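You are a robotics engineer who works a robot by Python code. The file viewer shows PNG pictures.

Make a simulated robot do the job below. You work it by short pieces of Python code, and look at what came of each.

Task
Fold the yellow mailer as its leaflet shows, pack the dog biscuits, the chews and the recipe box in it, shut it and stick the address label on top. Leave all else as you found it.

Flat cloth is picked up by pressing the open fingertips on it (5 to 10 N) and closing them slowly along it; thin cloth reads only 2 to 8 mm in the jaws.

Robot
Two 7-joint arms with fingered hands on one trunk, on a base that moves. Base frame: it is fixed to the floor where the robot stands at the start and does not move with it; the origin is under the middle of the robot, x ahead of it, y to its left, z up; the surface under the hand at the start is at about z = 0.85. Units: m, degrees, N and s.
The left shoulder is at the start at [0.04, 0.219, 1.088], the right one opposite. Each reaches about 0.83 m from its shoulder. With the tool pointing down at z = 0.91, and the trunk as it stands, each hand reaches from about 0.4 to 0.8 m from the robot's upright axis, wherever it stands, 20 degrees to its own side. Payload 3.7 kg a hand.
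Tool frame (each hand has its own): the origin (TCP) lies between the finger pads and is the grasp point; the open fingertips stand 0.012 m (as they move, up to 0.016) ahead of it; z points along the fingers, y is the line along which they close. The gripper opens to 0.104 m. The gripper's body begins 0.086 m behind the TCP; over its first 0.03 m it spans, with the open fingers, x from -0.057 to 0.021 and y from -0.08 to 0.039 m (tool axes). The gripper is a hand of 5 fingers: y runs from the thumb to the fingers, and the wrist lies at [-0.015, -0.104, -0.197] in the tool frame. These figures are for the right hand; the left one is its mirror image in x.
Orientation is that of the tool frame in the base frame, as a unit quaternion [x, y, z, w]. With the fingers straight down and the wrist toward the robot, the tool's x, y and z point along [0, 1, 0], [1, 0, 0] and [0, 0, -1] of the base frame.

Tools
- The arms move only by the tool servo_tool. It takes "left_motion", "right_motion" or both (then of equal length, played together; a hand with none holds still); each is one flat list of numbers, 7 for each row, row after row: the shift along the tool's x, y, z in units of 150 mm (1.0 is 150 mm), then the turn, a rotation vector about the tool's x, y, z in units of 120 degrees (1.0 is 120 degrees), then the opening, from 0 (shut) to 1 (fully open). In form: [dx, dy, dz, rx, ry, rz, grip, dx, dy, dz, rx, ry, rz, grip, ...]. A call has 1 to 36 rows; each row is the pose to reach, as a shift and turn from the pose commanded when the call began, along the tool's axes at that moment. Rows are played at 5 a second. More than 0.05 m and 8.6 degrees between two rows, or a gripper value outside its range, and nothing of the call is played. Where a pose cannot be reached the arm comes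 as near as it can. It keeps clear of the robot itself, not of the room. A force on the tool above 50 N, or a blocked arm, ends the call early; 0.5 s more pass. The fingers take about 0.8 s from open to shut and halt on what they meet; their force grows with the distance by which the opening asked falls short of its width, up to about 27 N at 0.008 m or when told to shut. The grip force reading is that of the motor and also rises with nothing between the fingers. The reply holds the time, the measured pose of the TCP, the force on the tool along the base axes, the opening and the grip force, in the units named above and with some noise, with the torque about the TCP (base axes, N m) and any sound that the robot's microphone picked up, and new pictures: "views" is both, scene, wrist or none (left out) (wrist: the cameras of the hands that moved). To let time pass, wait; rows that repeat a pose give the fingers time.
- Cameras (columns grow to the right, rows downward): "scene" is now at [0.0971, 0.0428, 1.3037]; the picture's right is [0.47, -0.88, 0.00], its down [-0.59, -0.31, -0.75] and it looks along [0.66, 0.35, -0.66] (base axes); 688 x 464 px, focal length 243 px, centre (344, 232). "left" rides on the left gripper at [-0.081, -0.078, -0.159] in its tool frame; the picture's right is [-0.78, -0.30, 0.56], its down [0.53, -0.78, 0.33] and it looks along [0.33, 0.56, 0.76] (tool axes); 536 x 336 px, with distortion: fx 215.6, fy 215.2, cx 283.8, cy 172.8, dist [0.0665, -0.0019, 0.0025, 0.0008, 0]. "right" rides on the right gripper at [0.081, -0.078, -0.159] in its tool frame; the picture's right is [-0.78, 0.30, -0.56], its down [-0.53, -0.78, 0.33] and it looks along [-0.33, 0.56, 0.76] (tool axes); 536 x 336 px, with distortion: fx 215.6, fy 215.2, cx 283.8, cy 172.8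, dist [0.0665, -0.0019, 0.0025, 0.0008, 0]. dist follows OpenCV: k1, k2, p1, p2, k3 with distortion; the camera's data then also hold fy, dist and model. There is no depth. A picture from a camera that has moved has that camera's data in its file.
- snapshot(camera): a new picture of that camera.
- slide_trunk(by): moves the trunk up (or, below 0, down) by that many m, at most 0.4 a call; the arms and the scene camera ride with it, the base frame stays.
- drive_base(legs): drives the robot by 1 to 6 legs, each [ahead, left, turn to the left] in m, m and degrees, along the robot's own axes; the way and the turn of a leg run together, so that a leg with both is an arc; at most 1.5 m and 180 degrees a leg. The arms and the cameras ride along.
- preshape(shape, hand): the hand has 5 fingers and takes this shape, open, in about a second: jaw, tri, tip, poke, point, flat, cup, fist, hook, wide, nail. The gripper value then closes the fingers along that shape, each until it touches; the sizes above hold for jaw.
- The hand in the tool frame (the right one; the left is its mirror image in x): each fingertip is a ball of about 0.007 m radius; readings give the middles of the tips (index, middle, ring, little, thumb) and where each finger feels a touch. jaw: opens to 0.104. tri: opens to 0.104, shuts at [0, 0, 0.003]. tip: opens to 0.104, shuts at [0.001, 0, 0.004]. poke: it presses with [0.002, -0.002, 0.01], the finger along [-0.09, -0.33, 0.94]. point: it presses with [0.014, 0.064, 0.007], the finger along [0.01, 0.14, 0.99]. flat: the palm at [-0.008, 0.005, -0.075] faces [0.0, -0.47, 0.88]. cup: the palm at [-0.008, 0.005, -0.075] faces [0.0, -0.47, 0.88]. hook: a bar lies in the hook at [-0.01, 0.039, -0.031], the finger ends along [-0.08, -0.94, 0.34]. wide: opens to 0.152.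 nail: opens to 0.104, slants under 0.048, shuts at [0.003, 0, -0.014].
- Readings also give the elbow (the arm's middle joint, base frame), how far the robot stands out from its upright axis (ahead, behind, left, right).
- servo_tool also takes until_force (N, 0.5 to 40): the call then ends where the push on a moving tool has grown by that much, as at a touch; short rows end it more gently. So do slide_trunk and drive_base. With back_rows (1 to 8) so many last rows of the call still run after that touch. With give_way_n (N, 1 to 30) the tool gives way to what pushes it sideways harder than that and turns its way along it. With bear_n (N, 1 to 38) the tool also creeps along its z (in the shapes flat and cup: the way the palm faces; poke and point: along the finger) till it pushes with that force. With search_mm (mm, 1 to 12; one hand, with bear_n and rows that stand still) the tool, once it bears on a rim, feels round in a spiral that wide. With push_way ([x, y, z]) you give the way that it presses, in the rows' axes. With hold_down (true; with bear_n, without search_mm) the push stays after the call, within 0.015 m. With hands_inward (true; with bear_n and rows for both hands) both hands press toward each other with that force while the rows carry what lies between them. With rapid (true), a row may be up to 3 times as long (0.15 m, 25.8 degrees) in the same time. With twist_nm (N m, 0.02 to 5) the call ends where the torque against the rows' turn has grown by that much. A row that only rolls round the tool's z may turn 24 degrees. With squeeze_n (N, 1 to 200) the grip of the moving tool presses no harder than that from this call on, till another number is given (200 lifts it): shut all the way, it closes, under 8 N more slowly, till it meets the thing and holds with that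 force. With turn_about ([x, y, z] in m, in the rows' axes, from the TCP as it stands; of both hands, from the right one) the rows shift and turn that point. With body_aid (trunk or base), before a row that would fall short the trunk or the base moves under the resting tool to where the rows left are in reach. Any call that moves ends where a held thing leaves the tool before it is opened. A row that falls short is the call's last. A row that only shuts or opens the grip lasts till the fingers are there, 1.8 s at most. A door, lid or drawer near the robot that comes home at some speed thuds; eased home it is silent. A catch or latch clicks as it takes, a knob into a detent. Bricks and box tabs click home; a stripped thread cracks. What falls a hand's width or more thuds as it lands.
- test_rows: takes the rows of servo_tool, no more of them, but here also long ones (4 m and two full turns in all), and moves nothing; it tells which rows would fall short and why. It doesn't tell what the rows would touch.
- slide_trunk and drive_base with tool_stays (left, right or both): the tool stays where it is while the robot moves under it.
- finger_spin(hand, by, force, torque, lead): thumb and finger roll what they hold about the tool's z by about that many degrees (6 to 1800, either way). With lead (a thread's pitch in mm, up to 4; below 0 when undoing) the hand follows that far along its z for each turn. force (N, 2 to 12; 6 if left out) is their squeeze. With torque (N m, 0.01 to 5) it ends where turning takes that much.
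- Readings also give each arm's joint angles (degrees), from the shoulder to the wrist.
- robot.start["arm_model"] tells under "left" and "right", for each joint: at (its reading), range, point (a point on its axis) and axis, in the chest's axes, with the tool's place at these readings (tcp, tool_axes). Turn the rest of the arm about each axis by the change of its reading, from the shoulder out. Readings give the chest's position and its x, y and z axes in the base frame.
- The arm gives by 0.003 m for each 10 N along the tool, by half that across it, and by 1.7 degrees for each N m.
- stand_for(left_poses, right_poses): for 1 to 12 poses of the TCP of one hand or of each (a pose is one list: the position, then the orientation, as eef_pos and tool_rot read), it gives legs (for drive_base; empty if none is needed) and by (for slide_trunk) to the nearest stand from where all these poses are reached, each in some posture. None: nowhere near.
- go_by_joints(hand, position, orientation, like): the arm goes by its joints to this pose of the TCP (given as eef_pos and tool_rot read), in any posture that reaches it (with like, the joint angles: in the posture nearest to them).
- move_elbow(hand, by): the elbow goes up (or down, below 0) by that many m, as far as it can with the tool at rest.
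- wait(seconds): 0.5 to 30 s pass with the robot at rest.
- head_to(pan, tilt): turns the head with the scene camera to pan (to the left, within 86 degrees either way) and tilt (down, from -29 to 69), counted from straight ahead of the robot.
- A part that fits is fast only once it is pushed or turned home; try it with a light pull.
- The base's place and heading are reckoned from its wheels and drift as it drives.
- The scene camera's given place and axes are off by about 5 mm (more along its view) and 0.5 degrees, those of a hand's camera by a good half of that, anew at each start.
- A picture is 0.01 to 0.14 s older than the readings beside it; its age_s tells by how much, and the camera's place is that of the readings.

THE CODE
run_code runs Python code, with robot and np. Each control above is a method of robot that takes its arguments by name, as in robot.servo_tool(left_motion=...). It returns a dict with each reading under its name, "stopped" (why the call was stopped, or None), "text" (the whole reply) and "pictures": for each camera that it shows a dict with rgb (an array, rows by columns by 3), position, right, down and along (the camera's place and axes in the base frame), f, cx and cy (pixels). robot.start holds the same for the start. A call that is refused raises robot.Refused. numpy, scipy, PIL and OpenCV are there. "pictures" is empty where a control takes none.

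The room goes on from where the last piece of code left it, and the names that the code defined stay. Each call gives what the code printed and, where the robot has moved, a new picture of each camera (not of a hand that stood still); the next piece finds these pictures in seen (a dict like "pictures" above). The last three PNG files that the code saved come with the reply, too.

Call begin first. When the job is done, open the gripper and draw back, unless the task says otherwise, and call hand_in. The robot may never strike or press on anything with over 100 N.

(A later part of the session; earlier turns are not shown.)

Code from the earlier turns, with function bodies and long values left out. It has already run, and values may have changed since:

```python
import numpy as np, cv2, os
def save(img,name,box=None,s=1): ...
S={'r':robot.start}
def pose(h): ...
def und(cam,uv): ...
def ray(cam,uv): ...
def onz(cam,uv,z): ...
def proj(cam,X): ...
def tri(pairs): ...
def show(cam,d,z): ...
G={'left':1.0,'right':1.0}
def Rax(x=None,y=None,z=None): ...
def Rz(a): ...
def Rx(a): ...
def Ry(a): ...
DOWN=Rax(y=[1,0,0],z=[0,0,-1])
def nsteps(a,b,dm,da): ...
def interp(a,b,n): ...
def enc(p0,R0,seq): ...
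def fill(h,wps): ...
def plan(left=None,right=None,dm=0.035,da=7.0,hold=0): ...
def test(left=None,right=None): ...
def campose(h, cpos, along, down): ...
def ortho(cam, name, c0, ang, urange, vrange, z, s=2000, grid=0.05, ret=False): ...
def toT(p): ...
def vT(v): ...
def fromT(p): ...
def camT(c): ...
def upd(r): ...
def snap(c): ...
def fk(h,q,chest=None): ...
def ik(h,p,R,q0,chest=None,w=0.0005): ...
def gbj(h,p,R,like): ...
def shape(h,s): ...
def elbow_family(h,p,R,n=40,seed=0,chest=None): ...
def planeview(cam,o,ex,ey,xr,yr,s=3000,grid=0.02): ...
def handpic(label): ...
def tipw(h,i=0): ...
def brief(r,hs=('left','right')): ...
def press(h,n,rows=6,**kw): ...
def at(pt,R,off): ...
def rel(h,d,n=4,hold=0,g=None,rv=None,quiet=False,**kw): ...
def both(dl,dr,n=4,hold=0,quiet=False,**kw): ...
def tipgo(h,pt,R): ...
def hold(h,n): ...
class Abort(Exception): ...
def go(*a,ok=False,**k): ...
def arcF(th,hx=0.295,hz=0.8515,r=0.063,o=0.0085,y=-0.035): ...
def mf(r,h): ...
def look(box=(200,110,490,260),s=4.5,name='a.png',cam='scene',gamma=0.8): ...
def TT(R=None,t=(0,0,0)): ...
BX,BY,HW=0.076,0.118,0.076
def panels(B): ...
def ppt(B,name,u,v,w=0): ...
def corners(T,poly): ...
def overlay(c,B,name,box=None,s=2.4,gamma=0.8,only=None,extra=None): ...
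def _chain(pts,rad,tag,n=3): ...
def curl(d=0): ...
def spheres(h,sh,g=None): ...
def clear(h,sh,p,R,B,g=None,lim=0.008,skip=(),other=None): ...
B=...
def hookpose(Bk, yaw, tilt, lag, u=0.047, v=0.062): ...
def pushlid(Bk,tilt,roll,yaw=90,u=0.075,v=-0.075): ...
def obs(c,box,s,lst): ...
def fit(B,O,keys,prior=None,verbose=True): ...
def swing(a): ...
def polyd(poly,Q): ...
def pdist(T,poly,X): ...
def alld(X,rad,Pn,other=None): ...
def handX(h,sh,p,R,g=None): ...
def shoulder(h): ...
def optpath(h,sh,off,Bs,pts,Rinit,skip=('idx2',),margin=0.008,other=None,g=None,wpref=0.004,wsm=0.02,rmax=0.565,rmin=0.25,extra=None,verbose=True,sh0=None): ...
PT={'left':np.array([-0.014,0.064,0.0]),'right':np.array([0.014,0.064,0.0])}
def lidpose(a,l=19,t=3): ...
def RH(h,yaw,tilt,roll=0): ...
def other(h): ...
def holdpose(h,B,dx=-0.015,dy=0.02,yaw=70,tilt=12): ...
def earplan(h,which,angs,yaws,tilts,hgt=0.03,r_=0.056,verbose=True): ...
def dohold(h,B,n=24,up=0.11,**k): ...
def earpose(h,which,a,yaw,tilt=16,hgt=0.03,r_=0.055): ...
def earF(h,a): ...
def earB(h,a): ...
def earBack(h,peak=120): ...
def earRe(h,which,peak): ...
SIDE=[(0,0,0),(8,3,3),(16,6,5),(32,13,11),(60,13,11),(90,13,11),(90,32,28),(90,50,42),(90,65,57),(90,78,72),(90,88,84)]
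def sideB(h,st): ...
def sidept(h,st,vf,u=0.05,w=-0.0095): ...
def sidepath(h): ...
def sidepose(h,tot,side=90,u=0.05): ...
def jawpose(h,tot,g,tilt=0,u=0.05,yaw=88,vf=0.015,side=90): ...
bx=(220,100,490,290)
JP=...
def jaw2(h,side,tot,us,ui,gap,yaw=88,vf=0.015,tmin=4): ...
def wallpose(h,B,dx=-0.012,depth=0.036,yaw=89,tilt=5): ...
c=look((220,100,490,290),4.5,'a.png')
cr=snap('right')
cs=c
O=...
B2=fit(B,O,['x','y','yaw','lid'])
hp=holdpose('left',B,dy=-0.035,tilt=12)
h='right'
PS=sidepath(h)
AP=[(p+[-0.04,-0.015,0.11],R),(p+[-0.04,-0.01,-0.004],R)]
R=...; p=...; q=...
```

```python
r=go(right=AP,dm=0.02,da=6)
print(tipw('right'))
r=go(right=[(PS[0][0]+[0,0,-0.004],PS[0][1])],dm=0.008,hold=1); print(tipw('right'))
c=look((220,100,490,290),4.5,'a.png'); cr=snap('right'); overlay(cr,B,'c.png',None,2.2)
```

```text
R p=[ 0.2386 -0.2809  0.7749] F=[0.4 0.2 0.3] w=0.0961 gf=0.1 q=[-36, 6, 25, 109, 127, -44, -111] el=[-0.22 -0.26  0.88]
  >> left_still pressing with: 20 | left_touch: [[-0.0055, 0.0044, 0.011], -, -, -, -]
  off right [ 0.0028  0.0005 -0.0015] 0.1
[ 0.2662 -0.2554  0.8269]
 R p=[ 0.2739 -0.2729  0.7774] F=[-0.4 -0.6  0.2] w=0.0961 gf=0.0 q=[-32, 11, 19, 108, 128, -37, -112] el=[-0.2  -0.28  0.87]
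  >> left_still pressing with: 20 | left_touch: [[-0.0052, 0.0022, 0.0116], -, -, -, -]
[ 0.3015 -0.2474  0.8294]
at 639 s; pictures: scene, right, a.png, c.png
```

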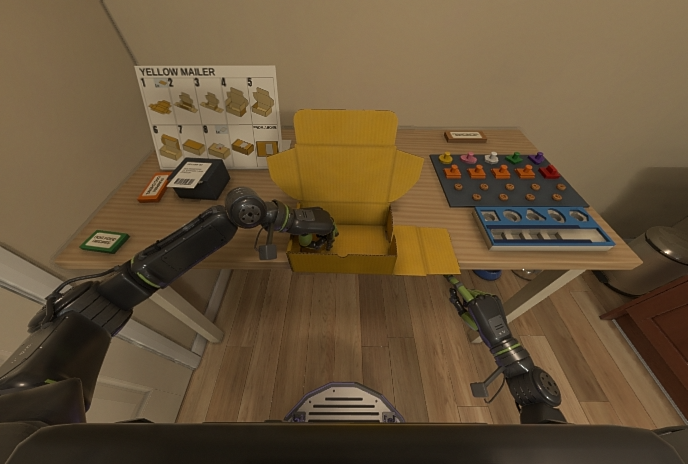

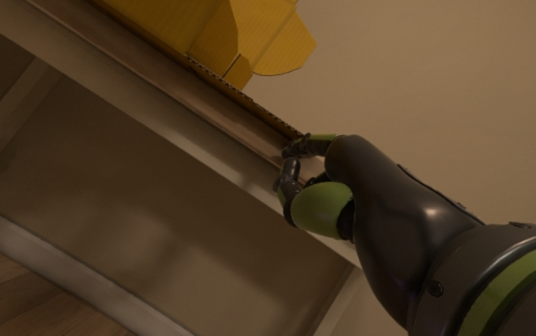

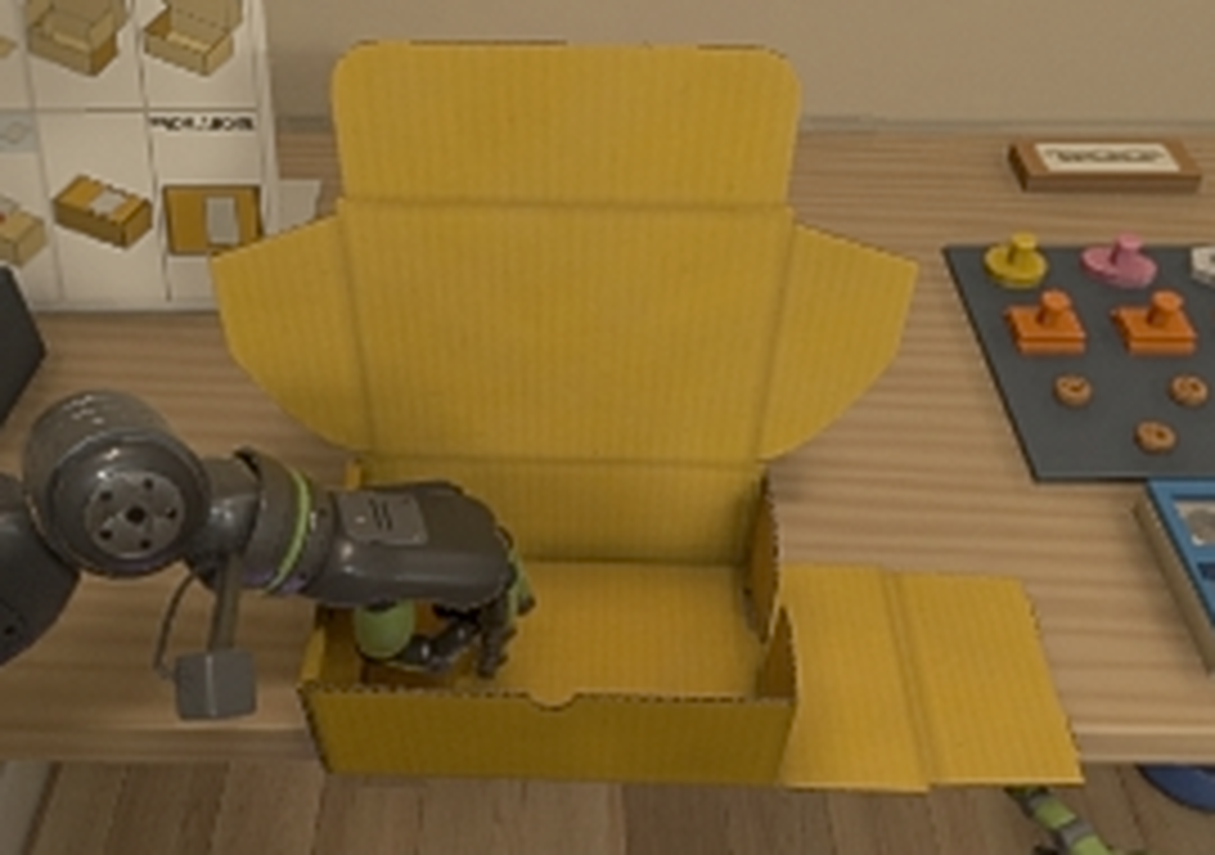

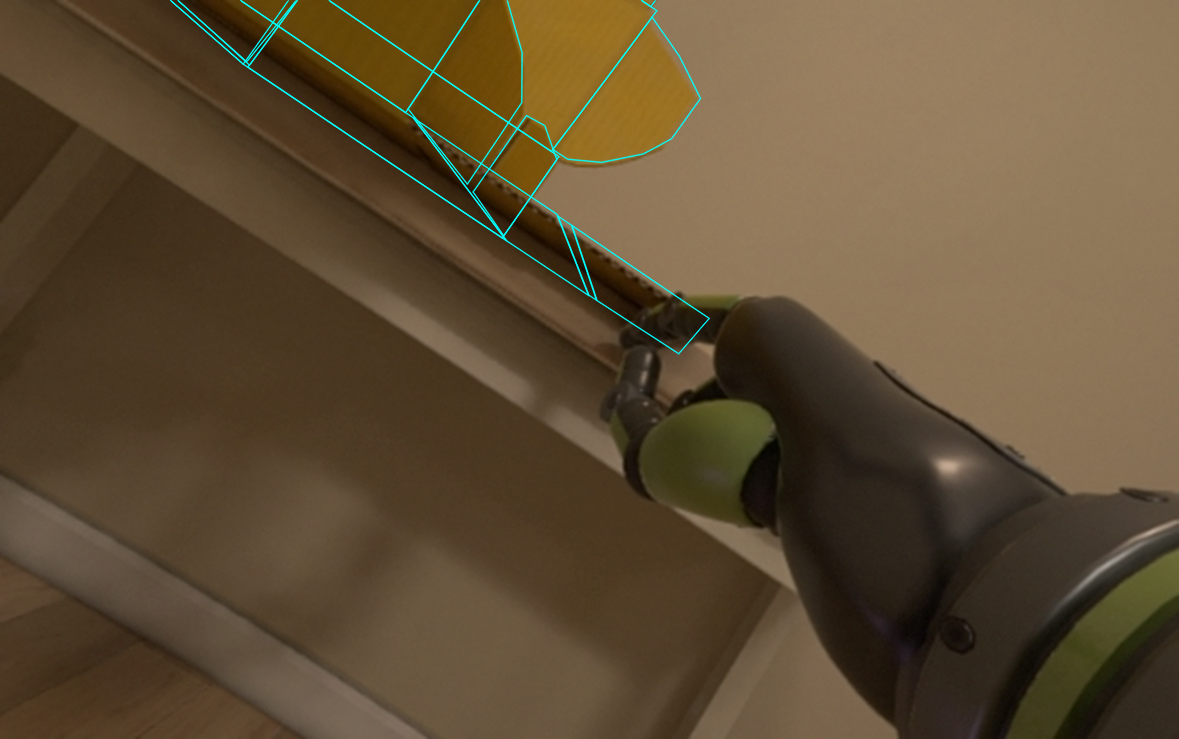

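```python
dx=np.array([0.008,0,0])
r=go(right=[(PS[0][0]+dx+[0,0,-0.004],PS[0][1])]+[(p+dx,R) for p,R in PS[1:3]]+[(PS[3][0]+dx/2,PS[3][1]),PS[4]],dm=0.008,da=3,hold=1)
c=look((220,100,490,290),4.5,'a.png'); cr=snap('right'); overlay(cr,sideB('right',SIDE[4]),'c.png',None,2.2)
```

```text
R p=[ 0.3329 -0.2211  0.9269] F=[ 0.1  0.4 -0.3] w=0.0 gf=0.1 q=[-3, 60, -2, 111, 128, -44, -69] el=[-0.04 -0.49  0.99]
  >> left_still pressing with: 20 | left_touch: [[-0.0045, 0.0042, 0.0109], -, -, -, -] | right_touch: [[0.0191, 0.069, 0.005], -, -, -, -]
  off right [ 0.0025  0.0014 -0.0017] 0.2
at 646 s; pictures: scene, right, a.png, c.png
```

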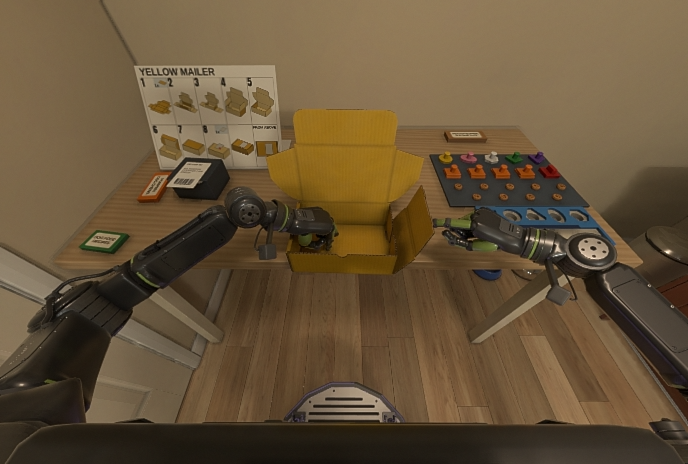

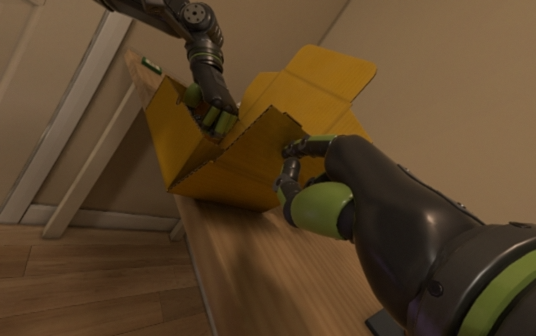

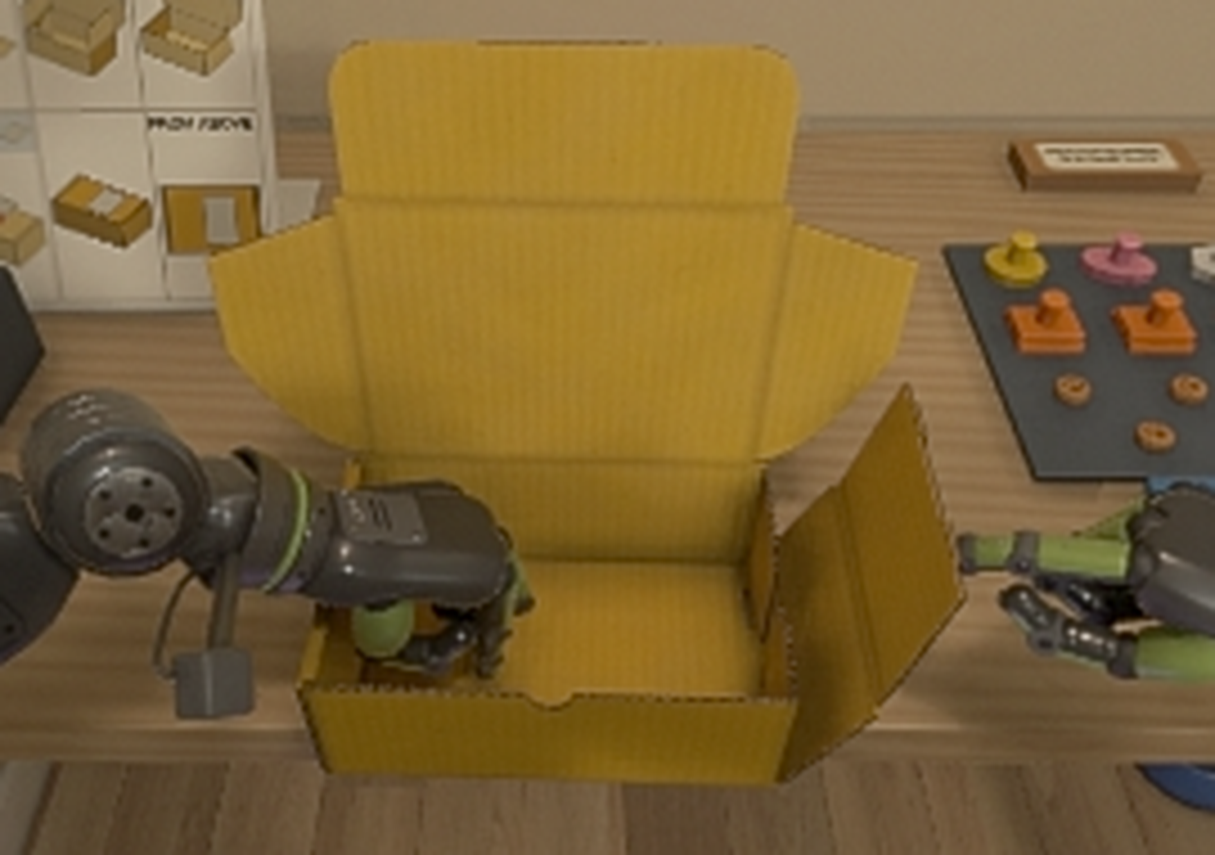

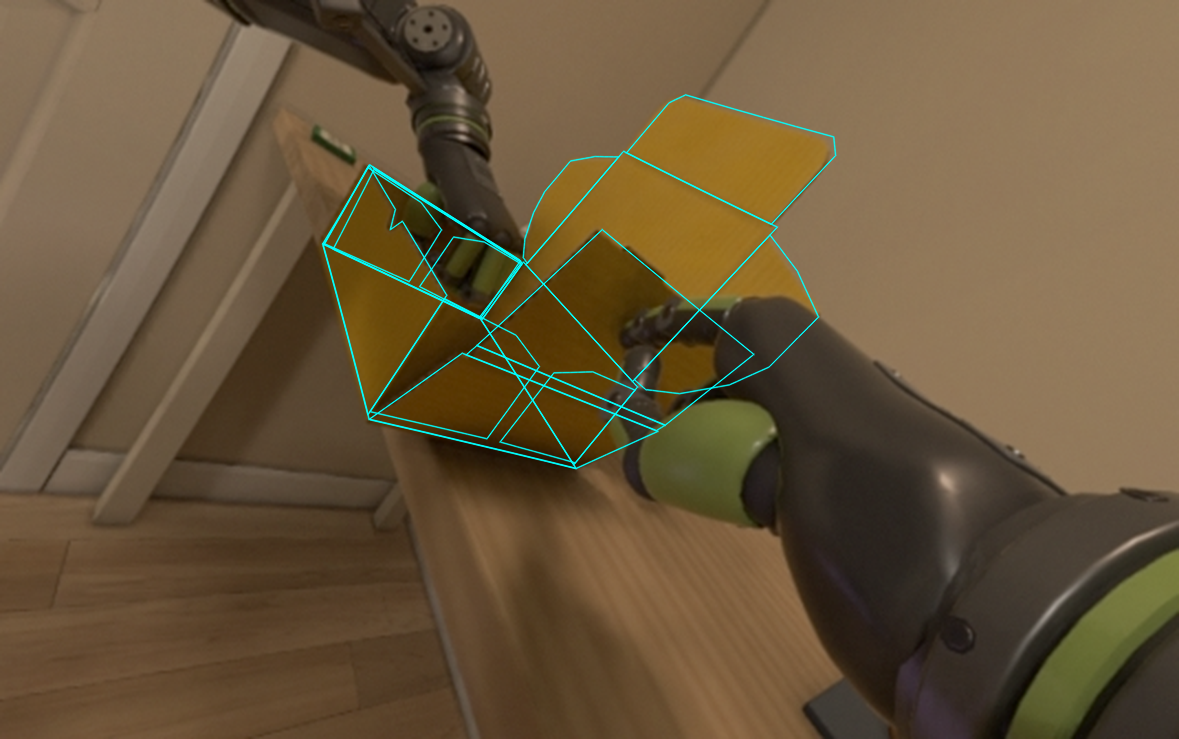

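```python
r=go(right=[PS[5],sidepose('right',35),sidepose('right',60)],dm=0.008,da=3,hold=1)
c=look((220,100,490,290),4.5,'a.png'); cr=snap('left'); overlay(cr,sideB('right',(90,32,28)),'c.png',(100,0,400,200),4)
```

```text
R p=[ 0.3573 -0.134   0.9463] F=[ 0.1 -2.5  1.6] w=0.0957 gf=0.0 q=[44, 50, -37, 106, 102, -65, -41] el=[ 0.11 -0.46  1.  ]
  >> left_still pressing with: 20 | left_touch: [[-0.0061, -0.0005, 0.0103], -, -, -, -] | right_touch: [[0.0181, 0.0691, 0.0052], -, -, -, -]
at 649 s; pictures: scene, right, left, a.png, c.png
```

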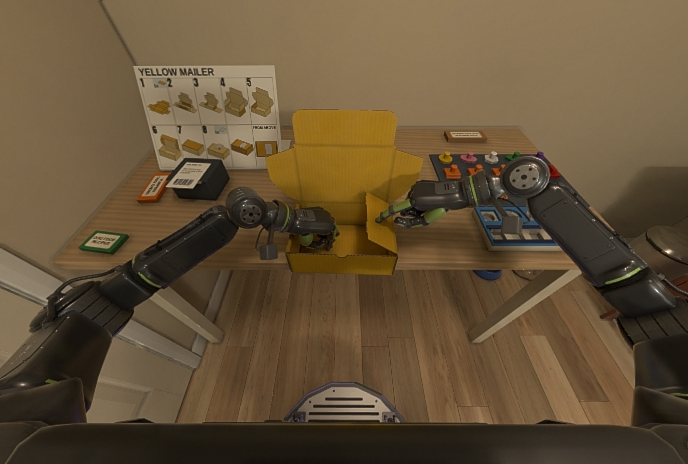

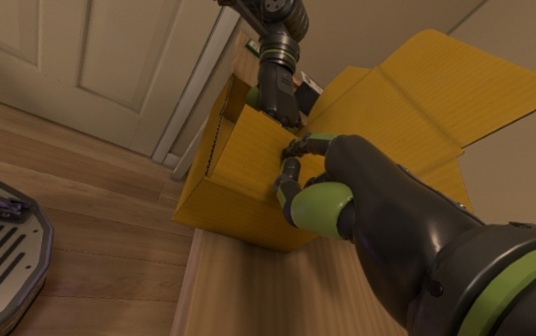

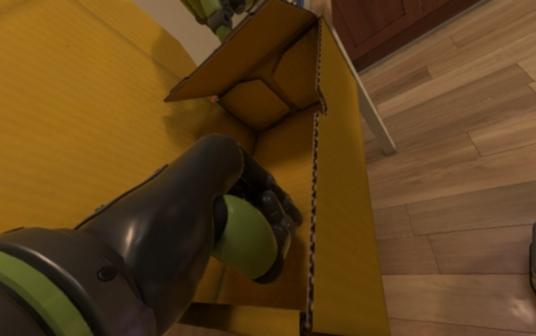

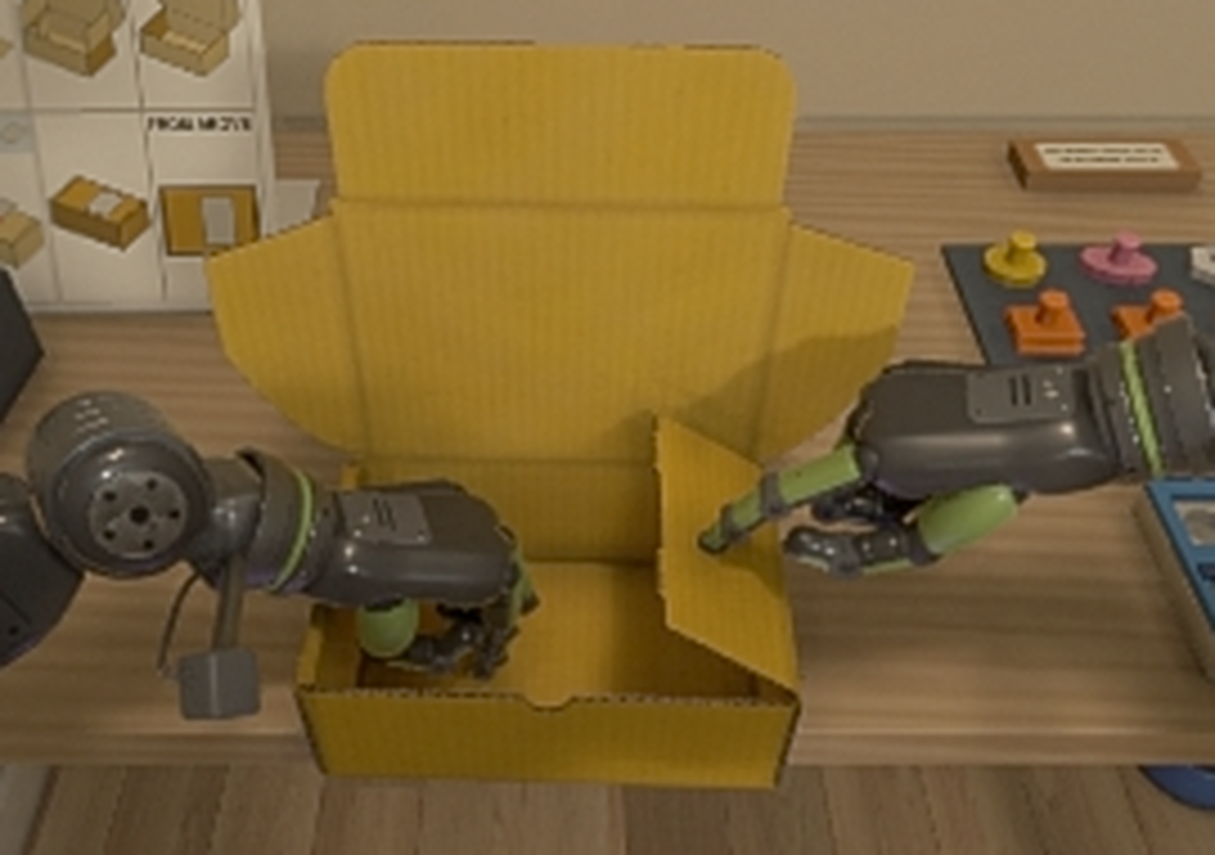

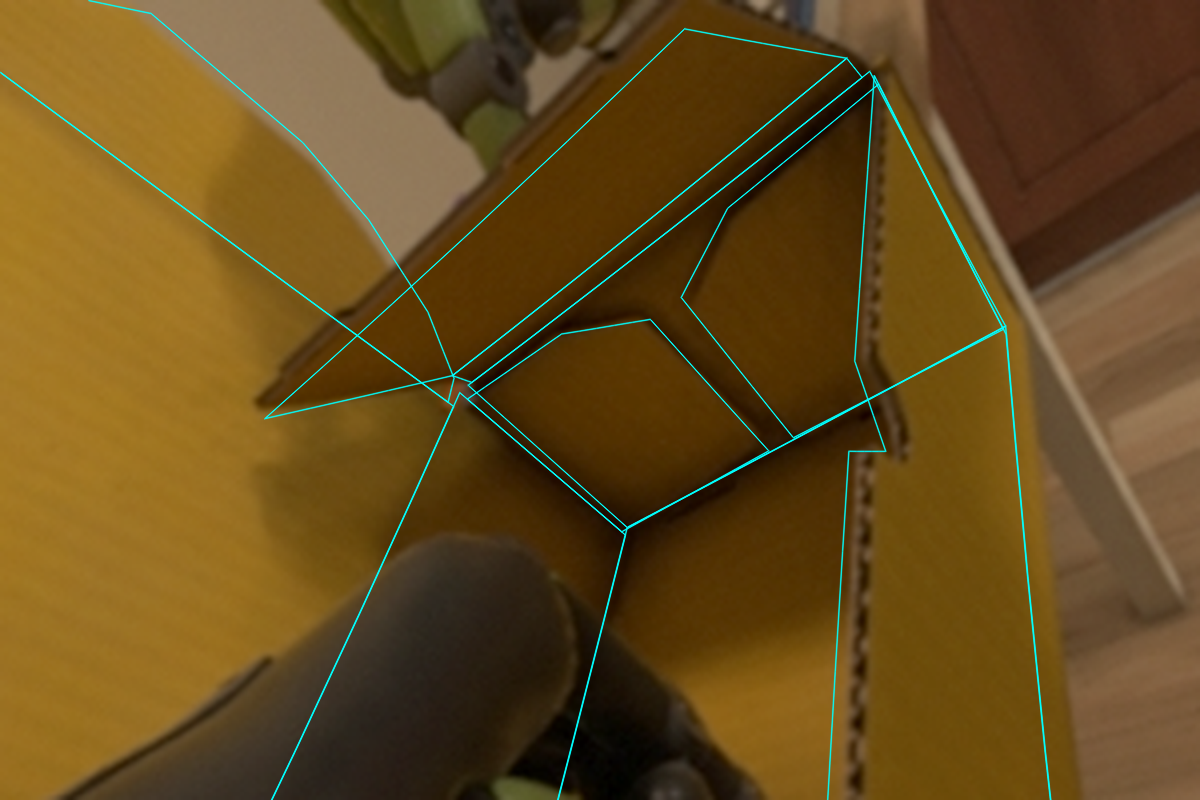

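```python
r=go(right=[sidepose('right',t) for t in (80,100,115,130)],dm=0.006,da=3,hold=1)
c=look((220,100,490,290),4.5,'b.png')
p,R=sidepose('right',100); R2=Rz(B['yaw'])*RH('right',84,25)
r=go(right=[(p,R),(at(sidept('right',(75,42,42),0.015,u=0.045),R2,PT['right']),R2),(at(sidept('right',(60,38,38),0.015,u=0.045,w=-0.02),R2,PT['right']),R2),(at(sidept('right',(60,38,38),0.015,u=0.045,w=-0.02),R2,PT['right'])+[0,-0.01,0.055],R2)],dm=0.012,da=5,hold=1)
shape('right','jaw')
c=look((220,100,490,290),4.5,'a.png'); overlay(c,sideB('right',(62,38,40)),'a.png',bx,4.5)
```

```text
R p=[ 0.3609 -0.126   0.9195] F=[0.3 2.  1. ] w=0.0 gf=0.0 q=[64, 37, -56, 100, 83, -90, -26] el=[ 0.19 -0.39  1.04]
  >> left_still pressing with: 20 | left_touch: [[-0.0066, -0.0011, 0.0097], -, -, -, -] | right_touch: [[0.0138, 0.0627, 0.0038], -, -, -, -]
 R p=[ 0.3583 -0.2022  0.9993] F=[ 0.2  0.5 -0.2] w=0.0961 gf=0.1 q=[47, 56, -30, 98, 118, -75, -53] el=[ 0.09 -0.48  1.03]
  >> left_still pressing with: 20 | left_touch: [[-0.0057, -0.0017, 0.0088], -, -, -, -]
right jaw 0.0983 [[0.0067, 0.0585, 0.0028], [-0.0107, 0.0556, 0.0052], [-0.0272, 0.0481, 0.0021], [-0.0435, 0.0479, -0.0149], [0.002, -0.0522, 0.0041]]
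at 658 s; pictures: scene, right, b.png, a.png
```

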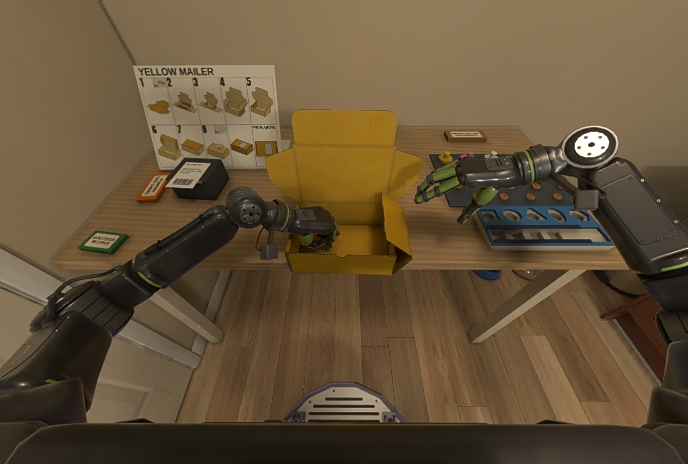

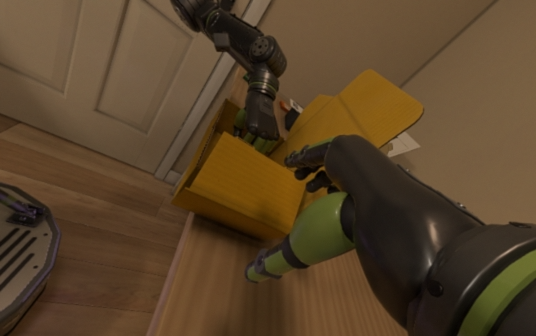

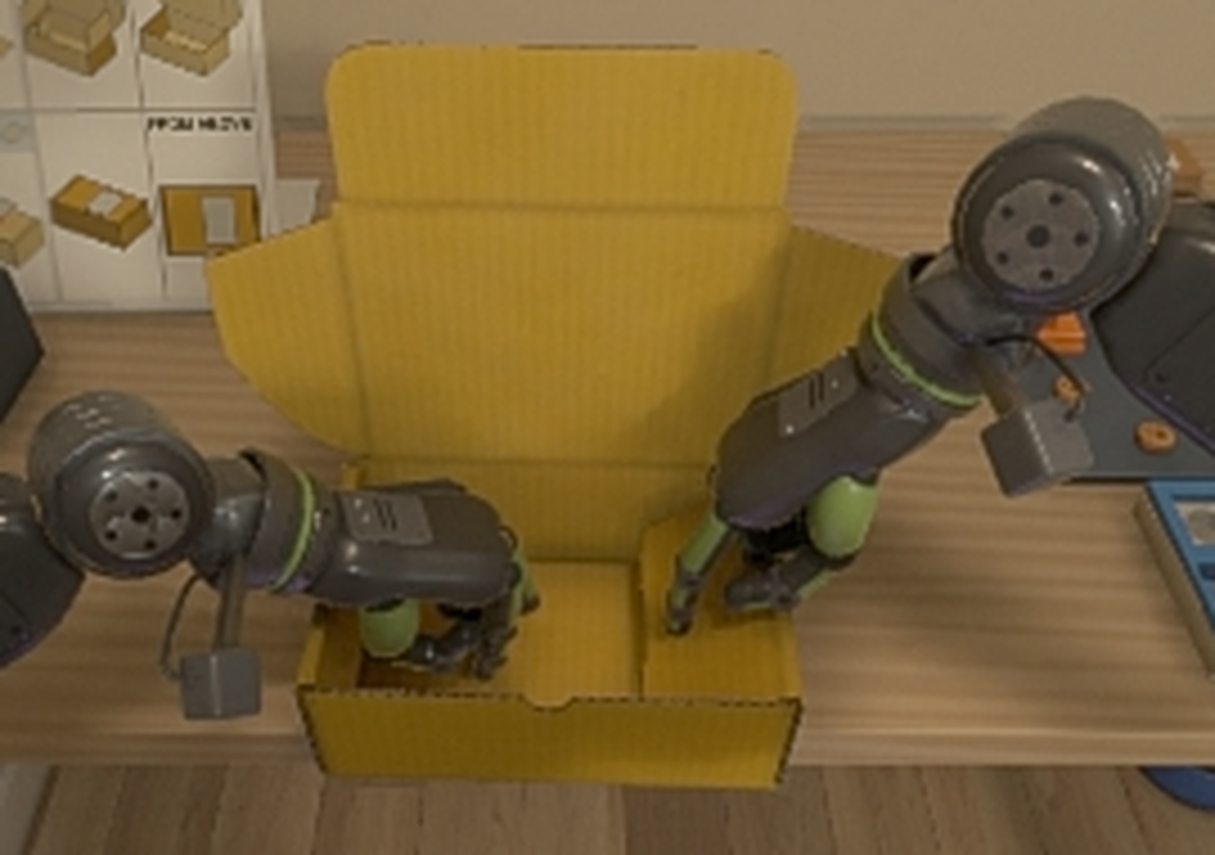

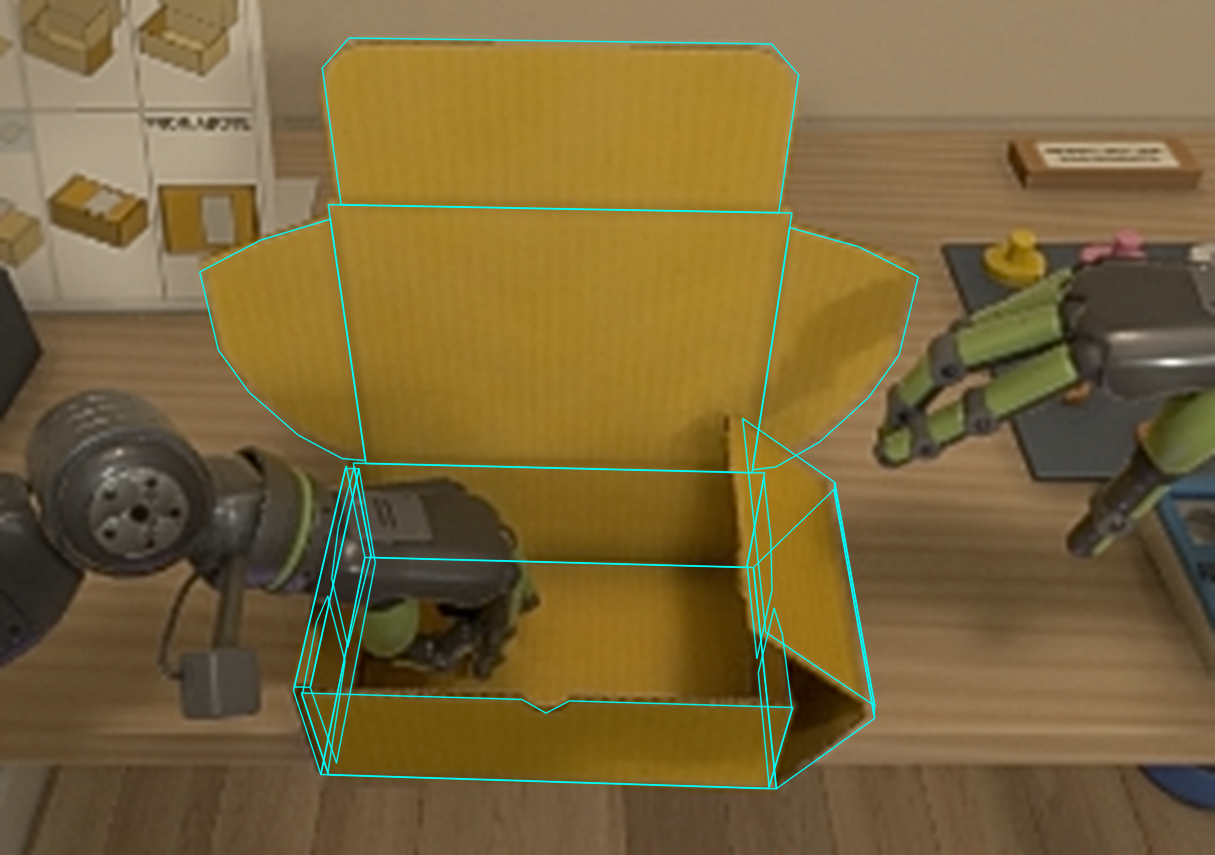

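```python
B.update(y=0.002,yaw=-1.6)
h='right'; W=[jaw2(h,*a) for a in JP]
for p,R,g,st,t in W:
    cl_=clear(h,'jaw',p,R,sideB(h,st),g,lim=0.002,other=('left','poke')+pose('left')); print(st,p.round(3),round(g,2),cl_)
    assert not any(k.split('-')[1] in('OTHER','blue','table','dR','lid','front','back') for k in cl_)
W=[w[:3] for w in W]
r=go(right=[(W[0][0]+[0,-0.015,0.04],W[0][1],W[0][2]),(W[0][0]+[0,-0.004,0.005],W[0][1],W[0][2])],dm=0.02,da=6)
r=go(right=W[:4],dm=0.007,da=3,hold=1)
r=go(right=W[4:8],dm=0.005,da=3,hold=1); print(r['right_fingertips'])
c=look((220,100,490,290),4.5,'a.png')
overlay(snap('left'),None,'c.png',(150,0,370,180),5)
```

```text
(62, 39.0, 39.0) [ 0.358 -0.17   0.926] 0.96 {'idx2-iR': 1, 'mid2-iR': 1}
(70, 42.0, 42.0) [ 0.359 -0.146  0.935] 0.75 {}
(78, 46.0, 46.0) [ 0.36  -0.121  0.935] 0.57 {}
(86, 51.0, 51.0) [ 0.36  -0.102  0.929] 0.49 {}
(90, 57.5, 57.5) [ 0.36  -0.095  0.92 ] 0.47 {'thb2-sR': 1, 'thb2-tR': 2}
(90, 65.0, 65.0) [ 0.36  -0.096  0.91 ] 0.44 {'thb1-sR': 0, 'thb2-sR': 0, 'thb1-tR': 0, 'mid2-iR': 2}
(90, 72.5, 72.5) [ 0.36  -0.099  0.897] 0.38 {'thb1-sR': 0, 'thb2-sR': 1, 'idx2-iR': 2, 'mid2-iR': 1}
(90, 80.0, 80.0) [ 0.36  -0.104  0.888] 0.28 {'thb1-sR': 2, 'thb2-sR': 2, 'idx2-iR': 1, 'mid2-iR': 0, 'rng2-iR': 2}
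(90, 86.0, 86.0) [ 0.36  -0.109  0.882] 0.18 {'idx2-iR': 0, 'mid2-iR': 0, 'rng2-iR': 0, 'lit2-iR': 2}
(90, 90.0, 90.0) [ 0.361 -0.112  0.88 ] 0.1 {'thb2-sR': 1, 'idx1-iR': 2, 'idx2-iR': 0, 'mid2-iR': -1, 'rng2-iR': -1, 'lit2-iR': 0}
 R p=[ 0.3587 -0.1729  0.9319] F=[0.7 0.4 0.3] w=0.0933 gf=0.2 q=[32, 48, -26, 90, 127, -73, -73] el=[ 0.08 -0.45  0.97]
  >> left_still pressing with: 20 | left_touch: [[-0.0063, -0.0019, 0.0089], -, -, -, -]
 R p=[ 0.3608 -0.1017  0.9287] F=[-0.3 -0.5  1.6] w=0.0508 gf=0.1 q=[47, 44, -41, 100, 105, -68, -50] el=[ 0.13 -0.43  0.99]
  >> left_still pressing with: 20 | left_touch: [[-0.0066, -0.0025, 0.009], -, -, -, -] | right_touch: [-, [-0.0081, 0.0317, 0.0121], -, -, -]
 R p=[ 0.3586 -0.106   0.888 ] F=[ 0.2 -1.8  1.4] w=0.0298 gf=9.9 q=[54, 41, -51, 99, 91, -75, -40] el=[ 0.16 -0.41  1.  ]
  >> left_still pressing with: 20 | left_touch: [[-0.0054, -0.0022, 0.009], -, -, -, -] | right_touch: [[0.0064, 0.0151, 0.0054], -, -, -, [0.0005, -0.0088, 0.0022]]
[[0.0059, 0.0196, 0.0026], [-0.0101, 0.0219, 0.0026], [-0.027, 0.0251, 0.0], [-0.043, 0.0207, -0.0119], [0.0003, -0.0151, 0.0011]]
at 667 s; pictures: scene, right, a.png, c.png
```

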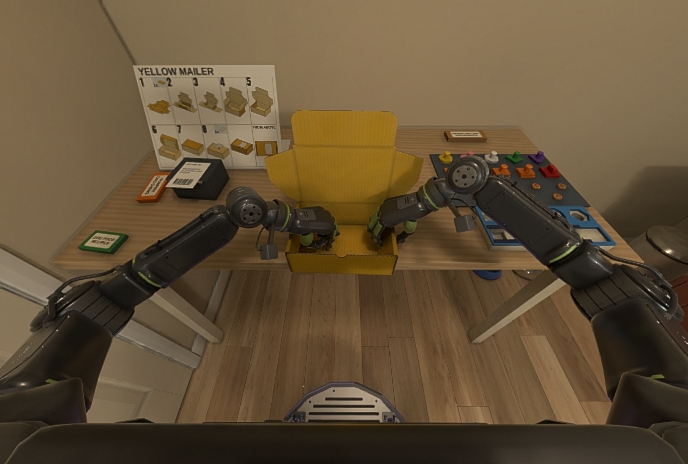

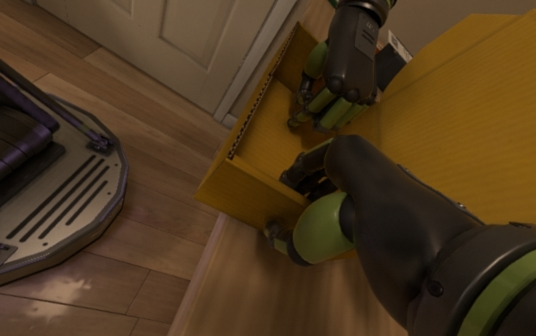

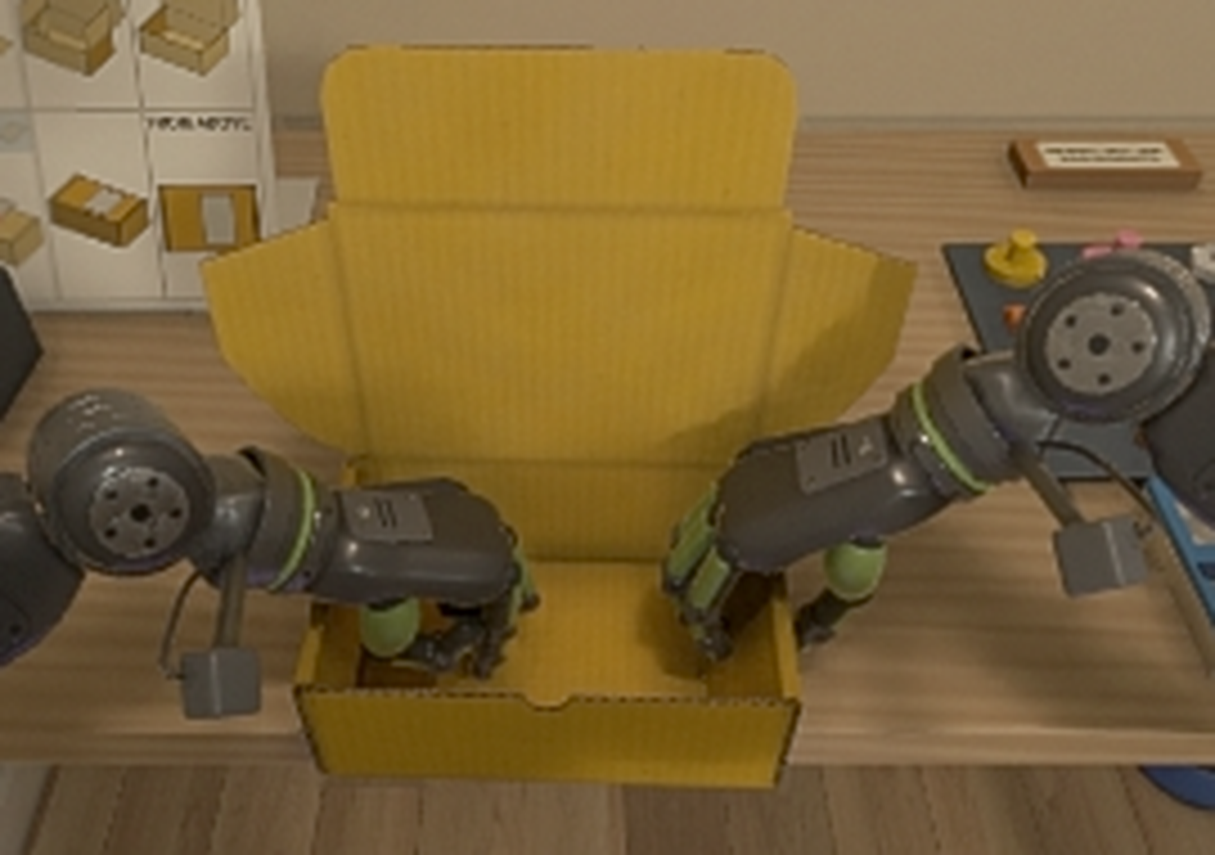

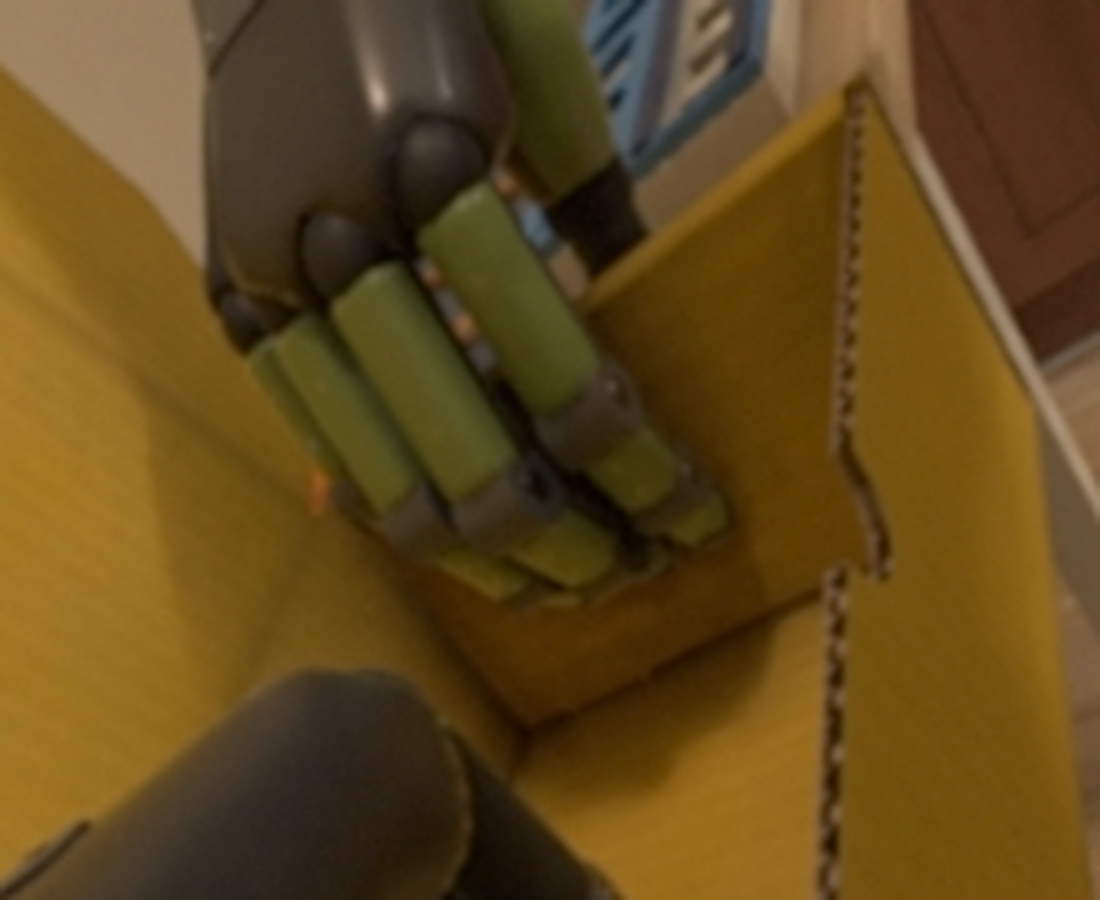

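```python
h='right'
r=rel(h,[0,-0.003,-0.002],n=2,hold=1,g=0.0)
for i in range(5):
    if r['right_gripper_width']<0.0125: break
    r=rel(h,[0,-0.0012,0.0003],n=2,hold=2,g=0.0,rv=[3.5,0,0]); print(r['right_fingertips'],(pose(h)[1]*DOWN.inv()).as_euler('ZYX',degrees=True).round(1))
c=look((220,100,490,290),4.5,'a.png')
overlay(snap('left'),None,'c.png',(150,0,370,180),5)
```

```text
R p=[ 0.3583 -0.1086  0.8878] F=[-0.6  0.5  5.3] w=0.0237 gf=20.3 q=[54, 41, -51, 99, 92, -75, -41] el=[ 0.15 -0.41  1.01]
  >> left_still pressing with: 20 | left_touch: [[-0.0061, -0.0014, 0.0087], -, -, -, -] | right_touch: [[0.0045, 0.0143, 0.0046], [-0.0116, 0.0152, 0.0039], [-0.0273, 0.0149, 0.0003], -, [0.0002, -0.0087, 0.0019]]
 R p=[ 0.3579 -0.1093  0.8872] F=[-1.3  1.5  4. ] w=0.0211 gf=27.4 q=[52, 42, -49, 99, 94, -73, -44] el=[ 0.15 -0.42  1.  ]
  >> left_mean force: [3.35, -6.05, 18.99] | left_still pressing with: 20 | left_touch: [[-0.0062, -0.0017, 0.0091], -, -, -, -] | right_mean force: [-0.93, 1.45, 5.04] | right_touch: [[0.0051, 0.0143, 0.004], [-0.0114, 0.0153, 0.0037], [-0.0281, 0.0154, 0.0016], [-0.0431, 0.0131, -0.0114], [0.0, -0.0082, 0.0012]]
[[0.0051, 0.0189, 0.0028], [-0.0109, 0.0212, 0.0026], [-0.0279, 0.0196, -0.0001], [-0.0429, 0.0184, -0.0117], [0.0005, -0.012, 0.0021]] [86.7 -7.   0.3]
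 R p=[ 0.359  -0.11    0.8876] F=[ 0.9 -0.2  3.5] w=0.0198 gf=27.2 q=[50, 43, -49, 99, 98, -71, -47] el=[ 0.14 -0.43  1.  ]
  >> left_mean force: [3.2, -5.9, 19.35] | left_still pressing with: 20 | left_touch: [[-0.0064, -0.0018, 0.0091], -, -, -, -] | right_mean force: [-0.25, 1.08, 3.37] | right_touch: [[0.005, 0.0123, 0.0038], [-0.0105, 0.0129, 0.0034], [-0.0277, 0.0137, -0.0009], [-0.0426, 0.013, -0.0116], [0.0011, -0.0049, 0.0028]]
[[0.0055, 0.0168, 0.0043], [-0.0099, 0.0176, 0.0025], [-0.0271, 0.0192, -0.0007], [-0.0429, 0.0184, -0.0117], [-0.0005, -0.0103, 0.0013]] [ 86.9 -10.5   0.5]
 R p=[ 0.3591 -0.114   0.8862] F=[0.3 1.1 2.5] w=0.0185 gf=27.3 q=[48, 44, -47, 98, 101, -69, -50] el=[ 0.13 -0.43  0.99]
  >> left_mean force: [2.79, -5.67, 19.01] | left_still pressing with: 20 | left_touch: [[-0.0056, -0.0024, 0.0091], -, -, -, -] | right_mean force: [-0.31, 0.39, 2.08] | right_touch: [[0.007, 0.0127, 0.0028], [-0.0108, 0.0124, 0.0022], [-0.027, 0.0133, -0.0005], [-0.0436, 0.0134, -0.013], [0.0014, -0.0039, 0.0013]]
[[0.0057, 0.0159, 0.003], [-0.0111, 0.017, 0.0026], [-0.0276, 0.0169, -0.0014], [-0.0429, 0.0184, -0.0117], [0.0016, -0.0091, 0.0009]] [ 87.1 -14.1   0.8]
 R p=[ 0.3599 -0.1119  0.8865] F=[-2.8  0.6  0.8] w=0.0147 gf=27.0 q=[46, 44, -45, 97, 104, -68, -53] el=[ 0.13 -0.43  0.99]
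  >> left_mean force: [2.71, -5.67, 19.04] | left_still pressing with: 20 | left_touch: [[-0.0059, -0.0031, 0.0089], -, -, -, -] | right_mean force: [-0.7, 0.4, 0.54] | right_touch: [[0.0065, 0.0083, 0.0], [-0.0108, 0.0078, 0.0016], [-0.0267, 0.0097, -0.0031], [-0.0431, 0.014, -0.014], [0.001, -0.0019, 0.0022]]
[[0.0066, 0.0125, 0.0028], [-0.0112, 0.0134, 0.0025], [-0.0274, 0.0165, -0.0006], [-0.0429, 0.0184, -0.0117], [0.0013, -0.0068, -0.0002]] [ 86.8 -17.4   1.1]
 R p=[ 0.358  -0.1126  0.886 ] F=[-3.4  2.6  0.7] w=0.0141 gf=26.4 q=[44, 44, -44, 96, 107, -68, -56] el=[ 0.12 -0.43  0.98]
  >> left_mean force: [3.33, -6.56, 18.71] | left_still pressing with: 20 | left_touch: [[-0.0061, -0.0028, 0.0084], -, -, -, -] | right_mean force: [-3.2, 1.52, 0.04] | right_touch: [[0.0046, 0.007, 0.0009], [-0.0107, 0.0088, 0.0003], [-0.0268, 0.0092, -0.0035], [-0.0489, 0.0238, -0.0374], [-0.0002, -0.002, 0.0017]]
[[0.0037, 0.0119, 0.0032], [-0.0112, 0.0134, 0.0025], [-0.0274, 0.0165, -0.0006], [-0.0429, 0.0184, -0.0117], [0.0004, -0.0075, 0.0002]] [ 87.1 -20.3   1.7]
at 674 s; pictures: scene, right, a.png, c.png
```

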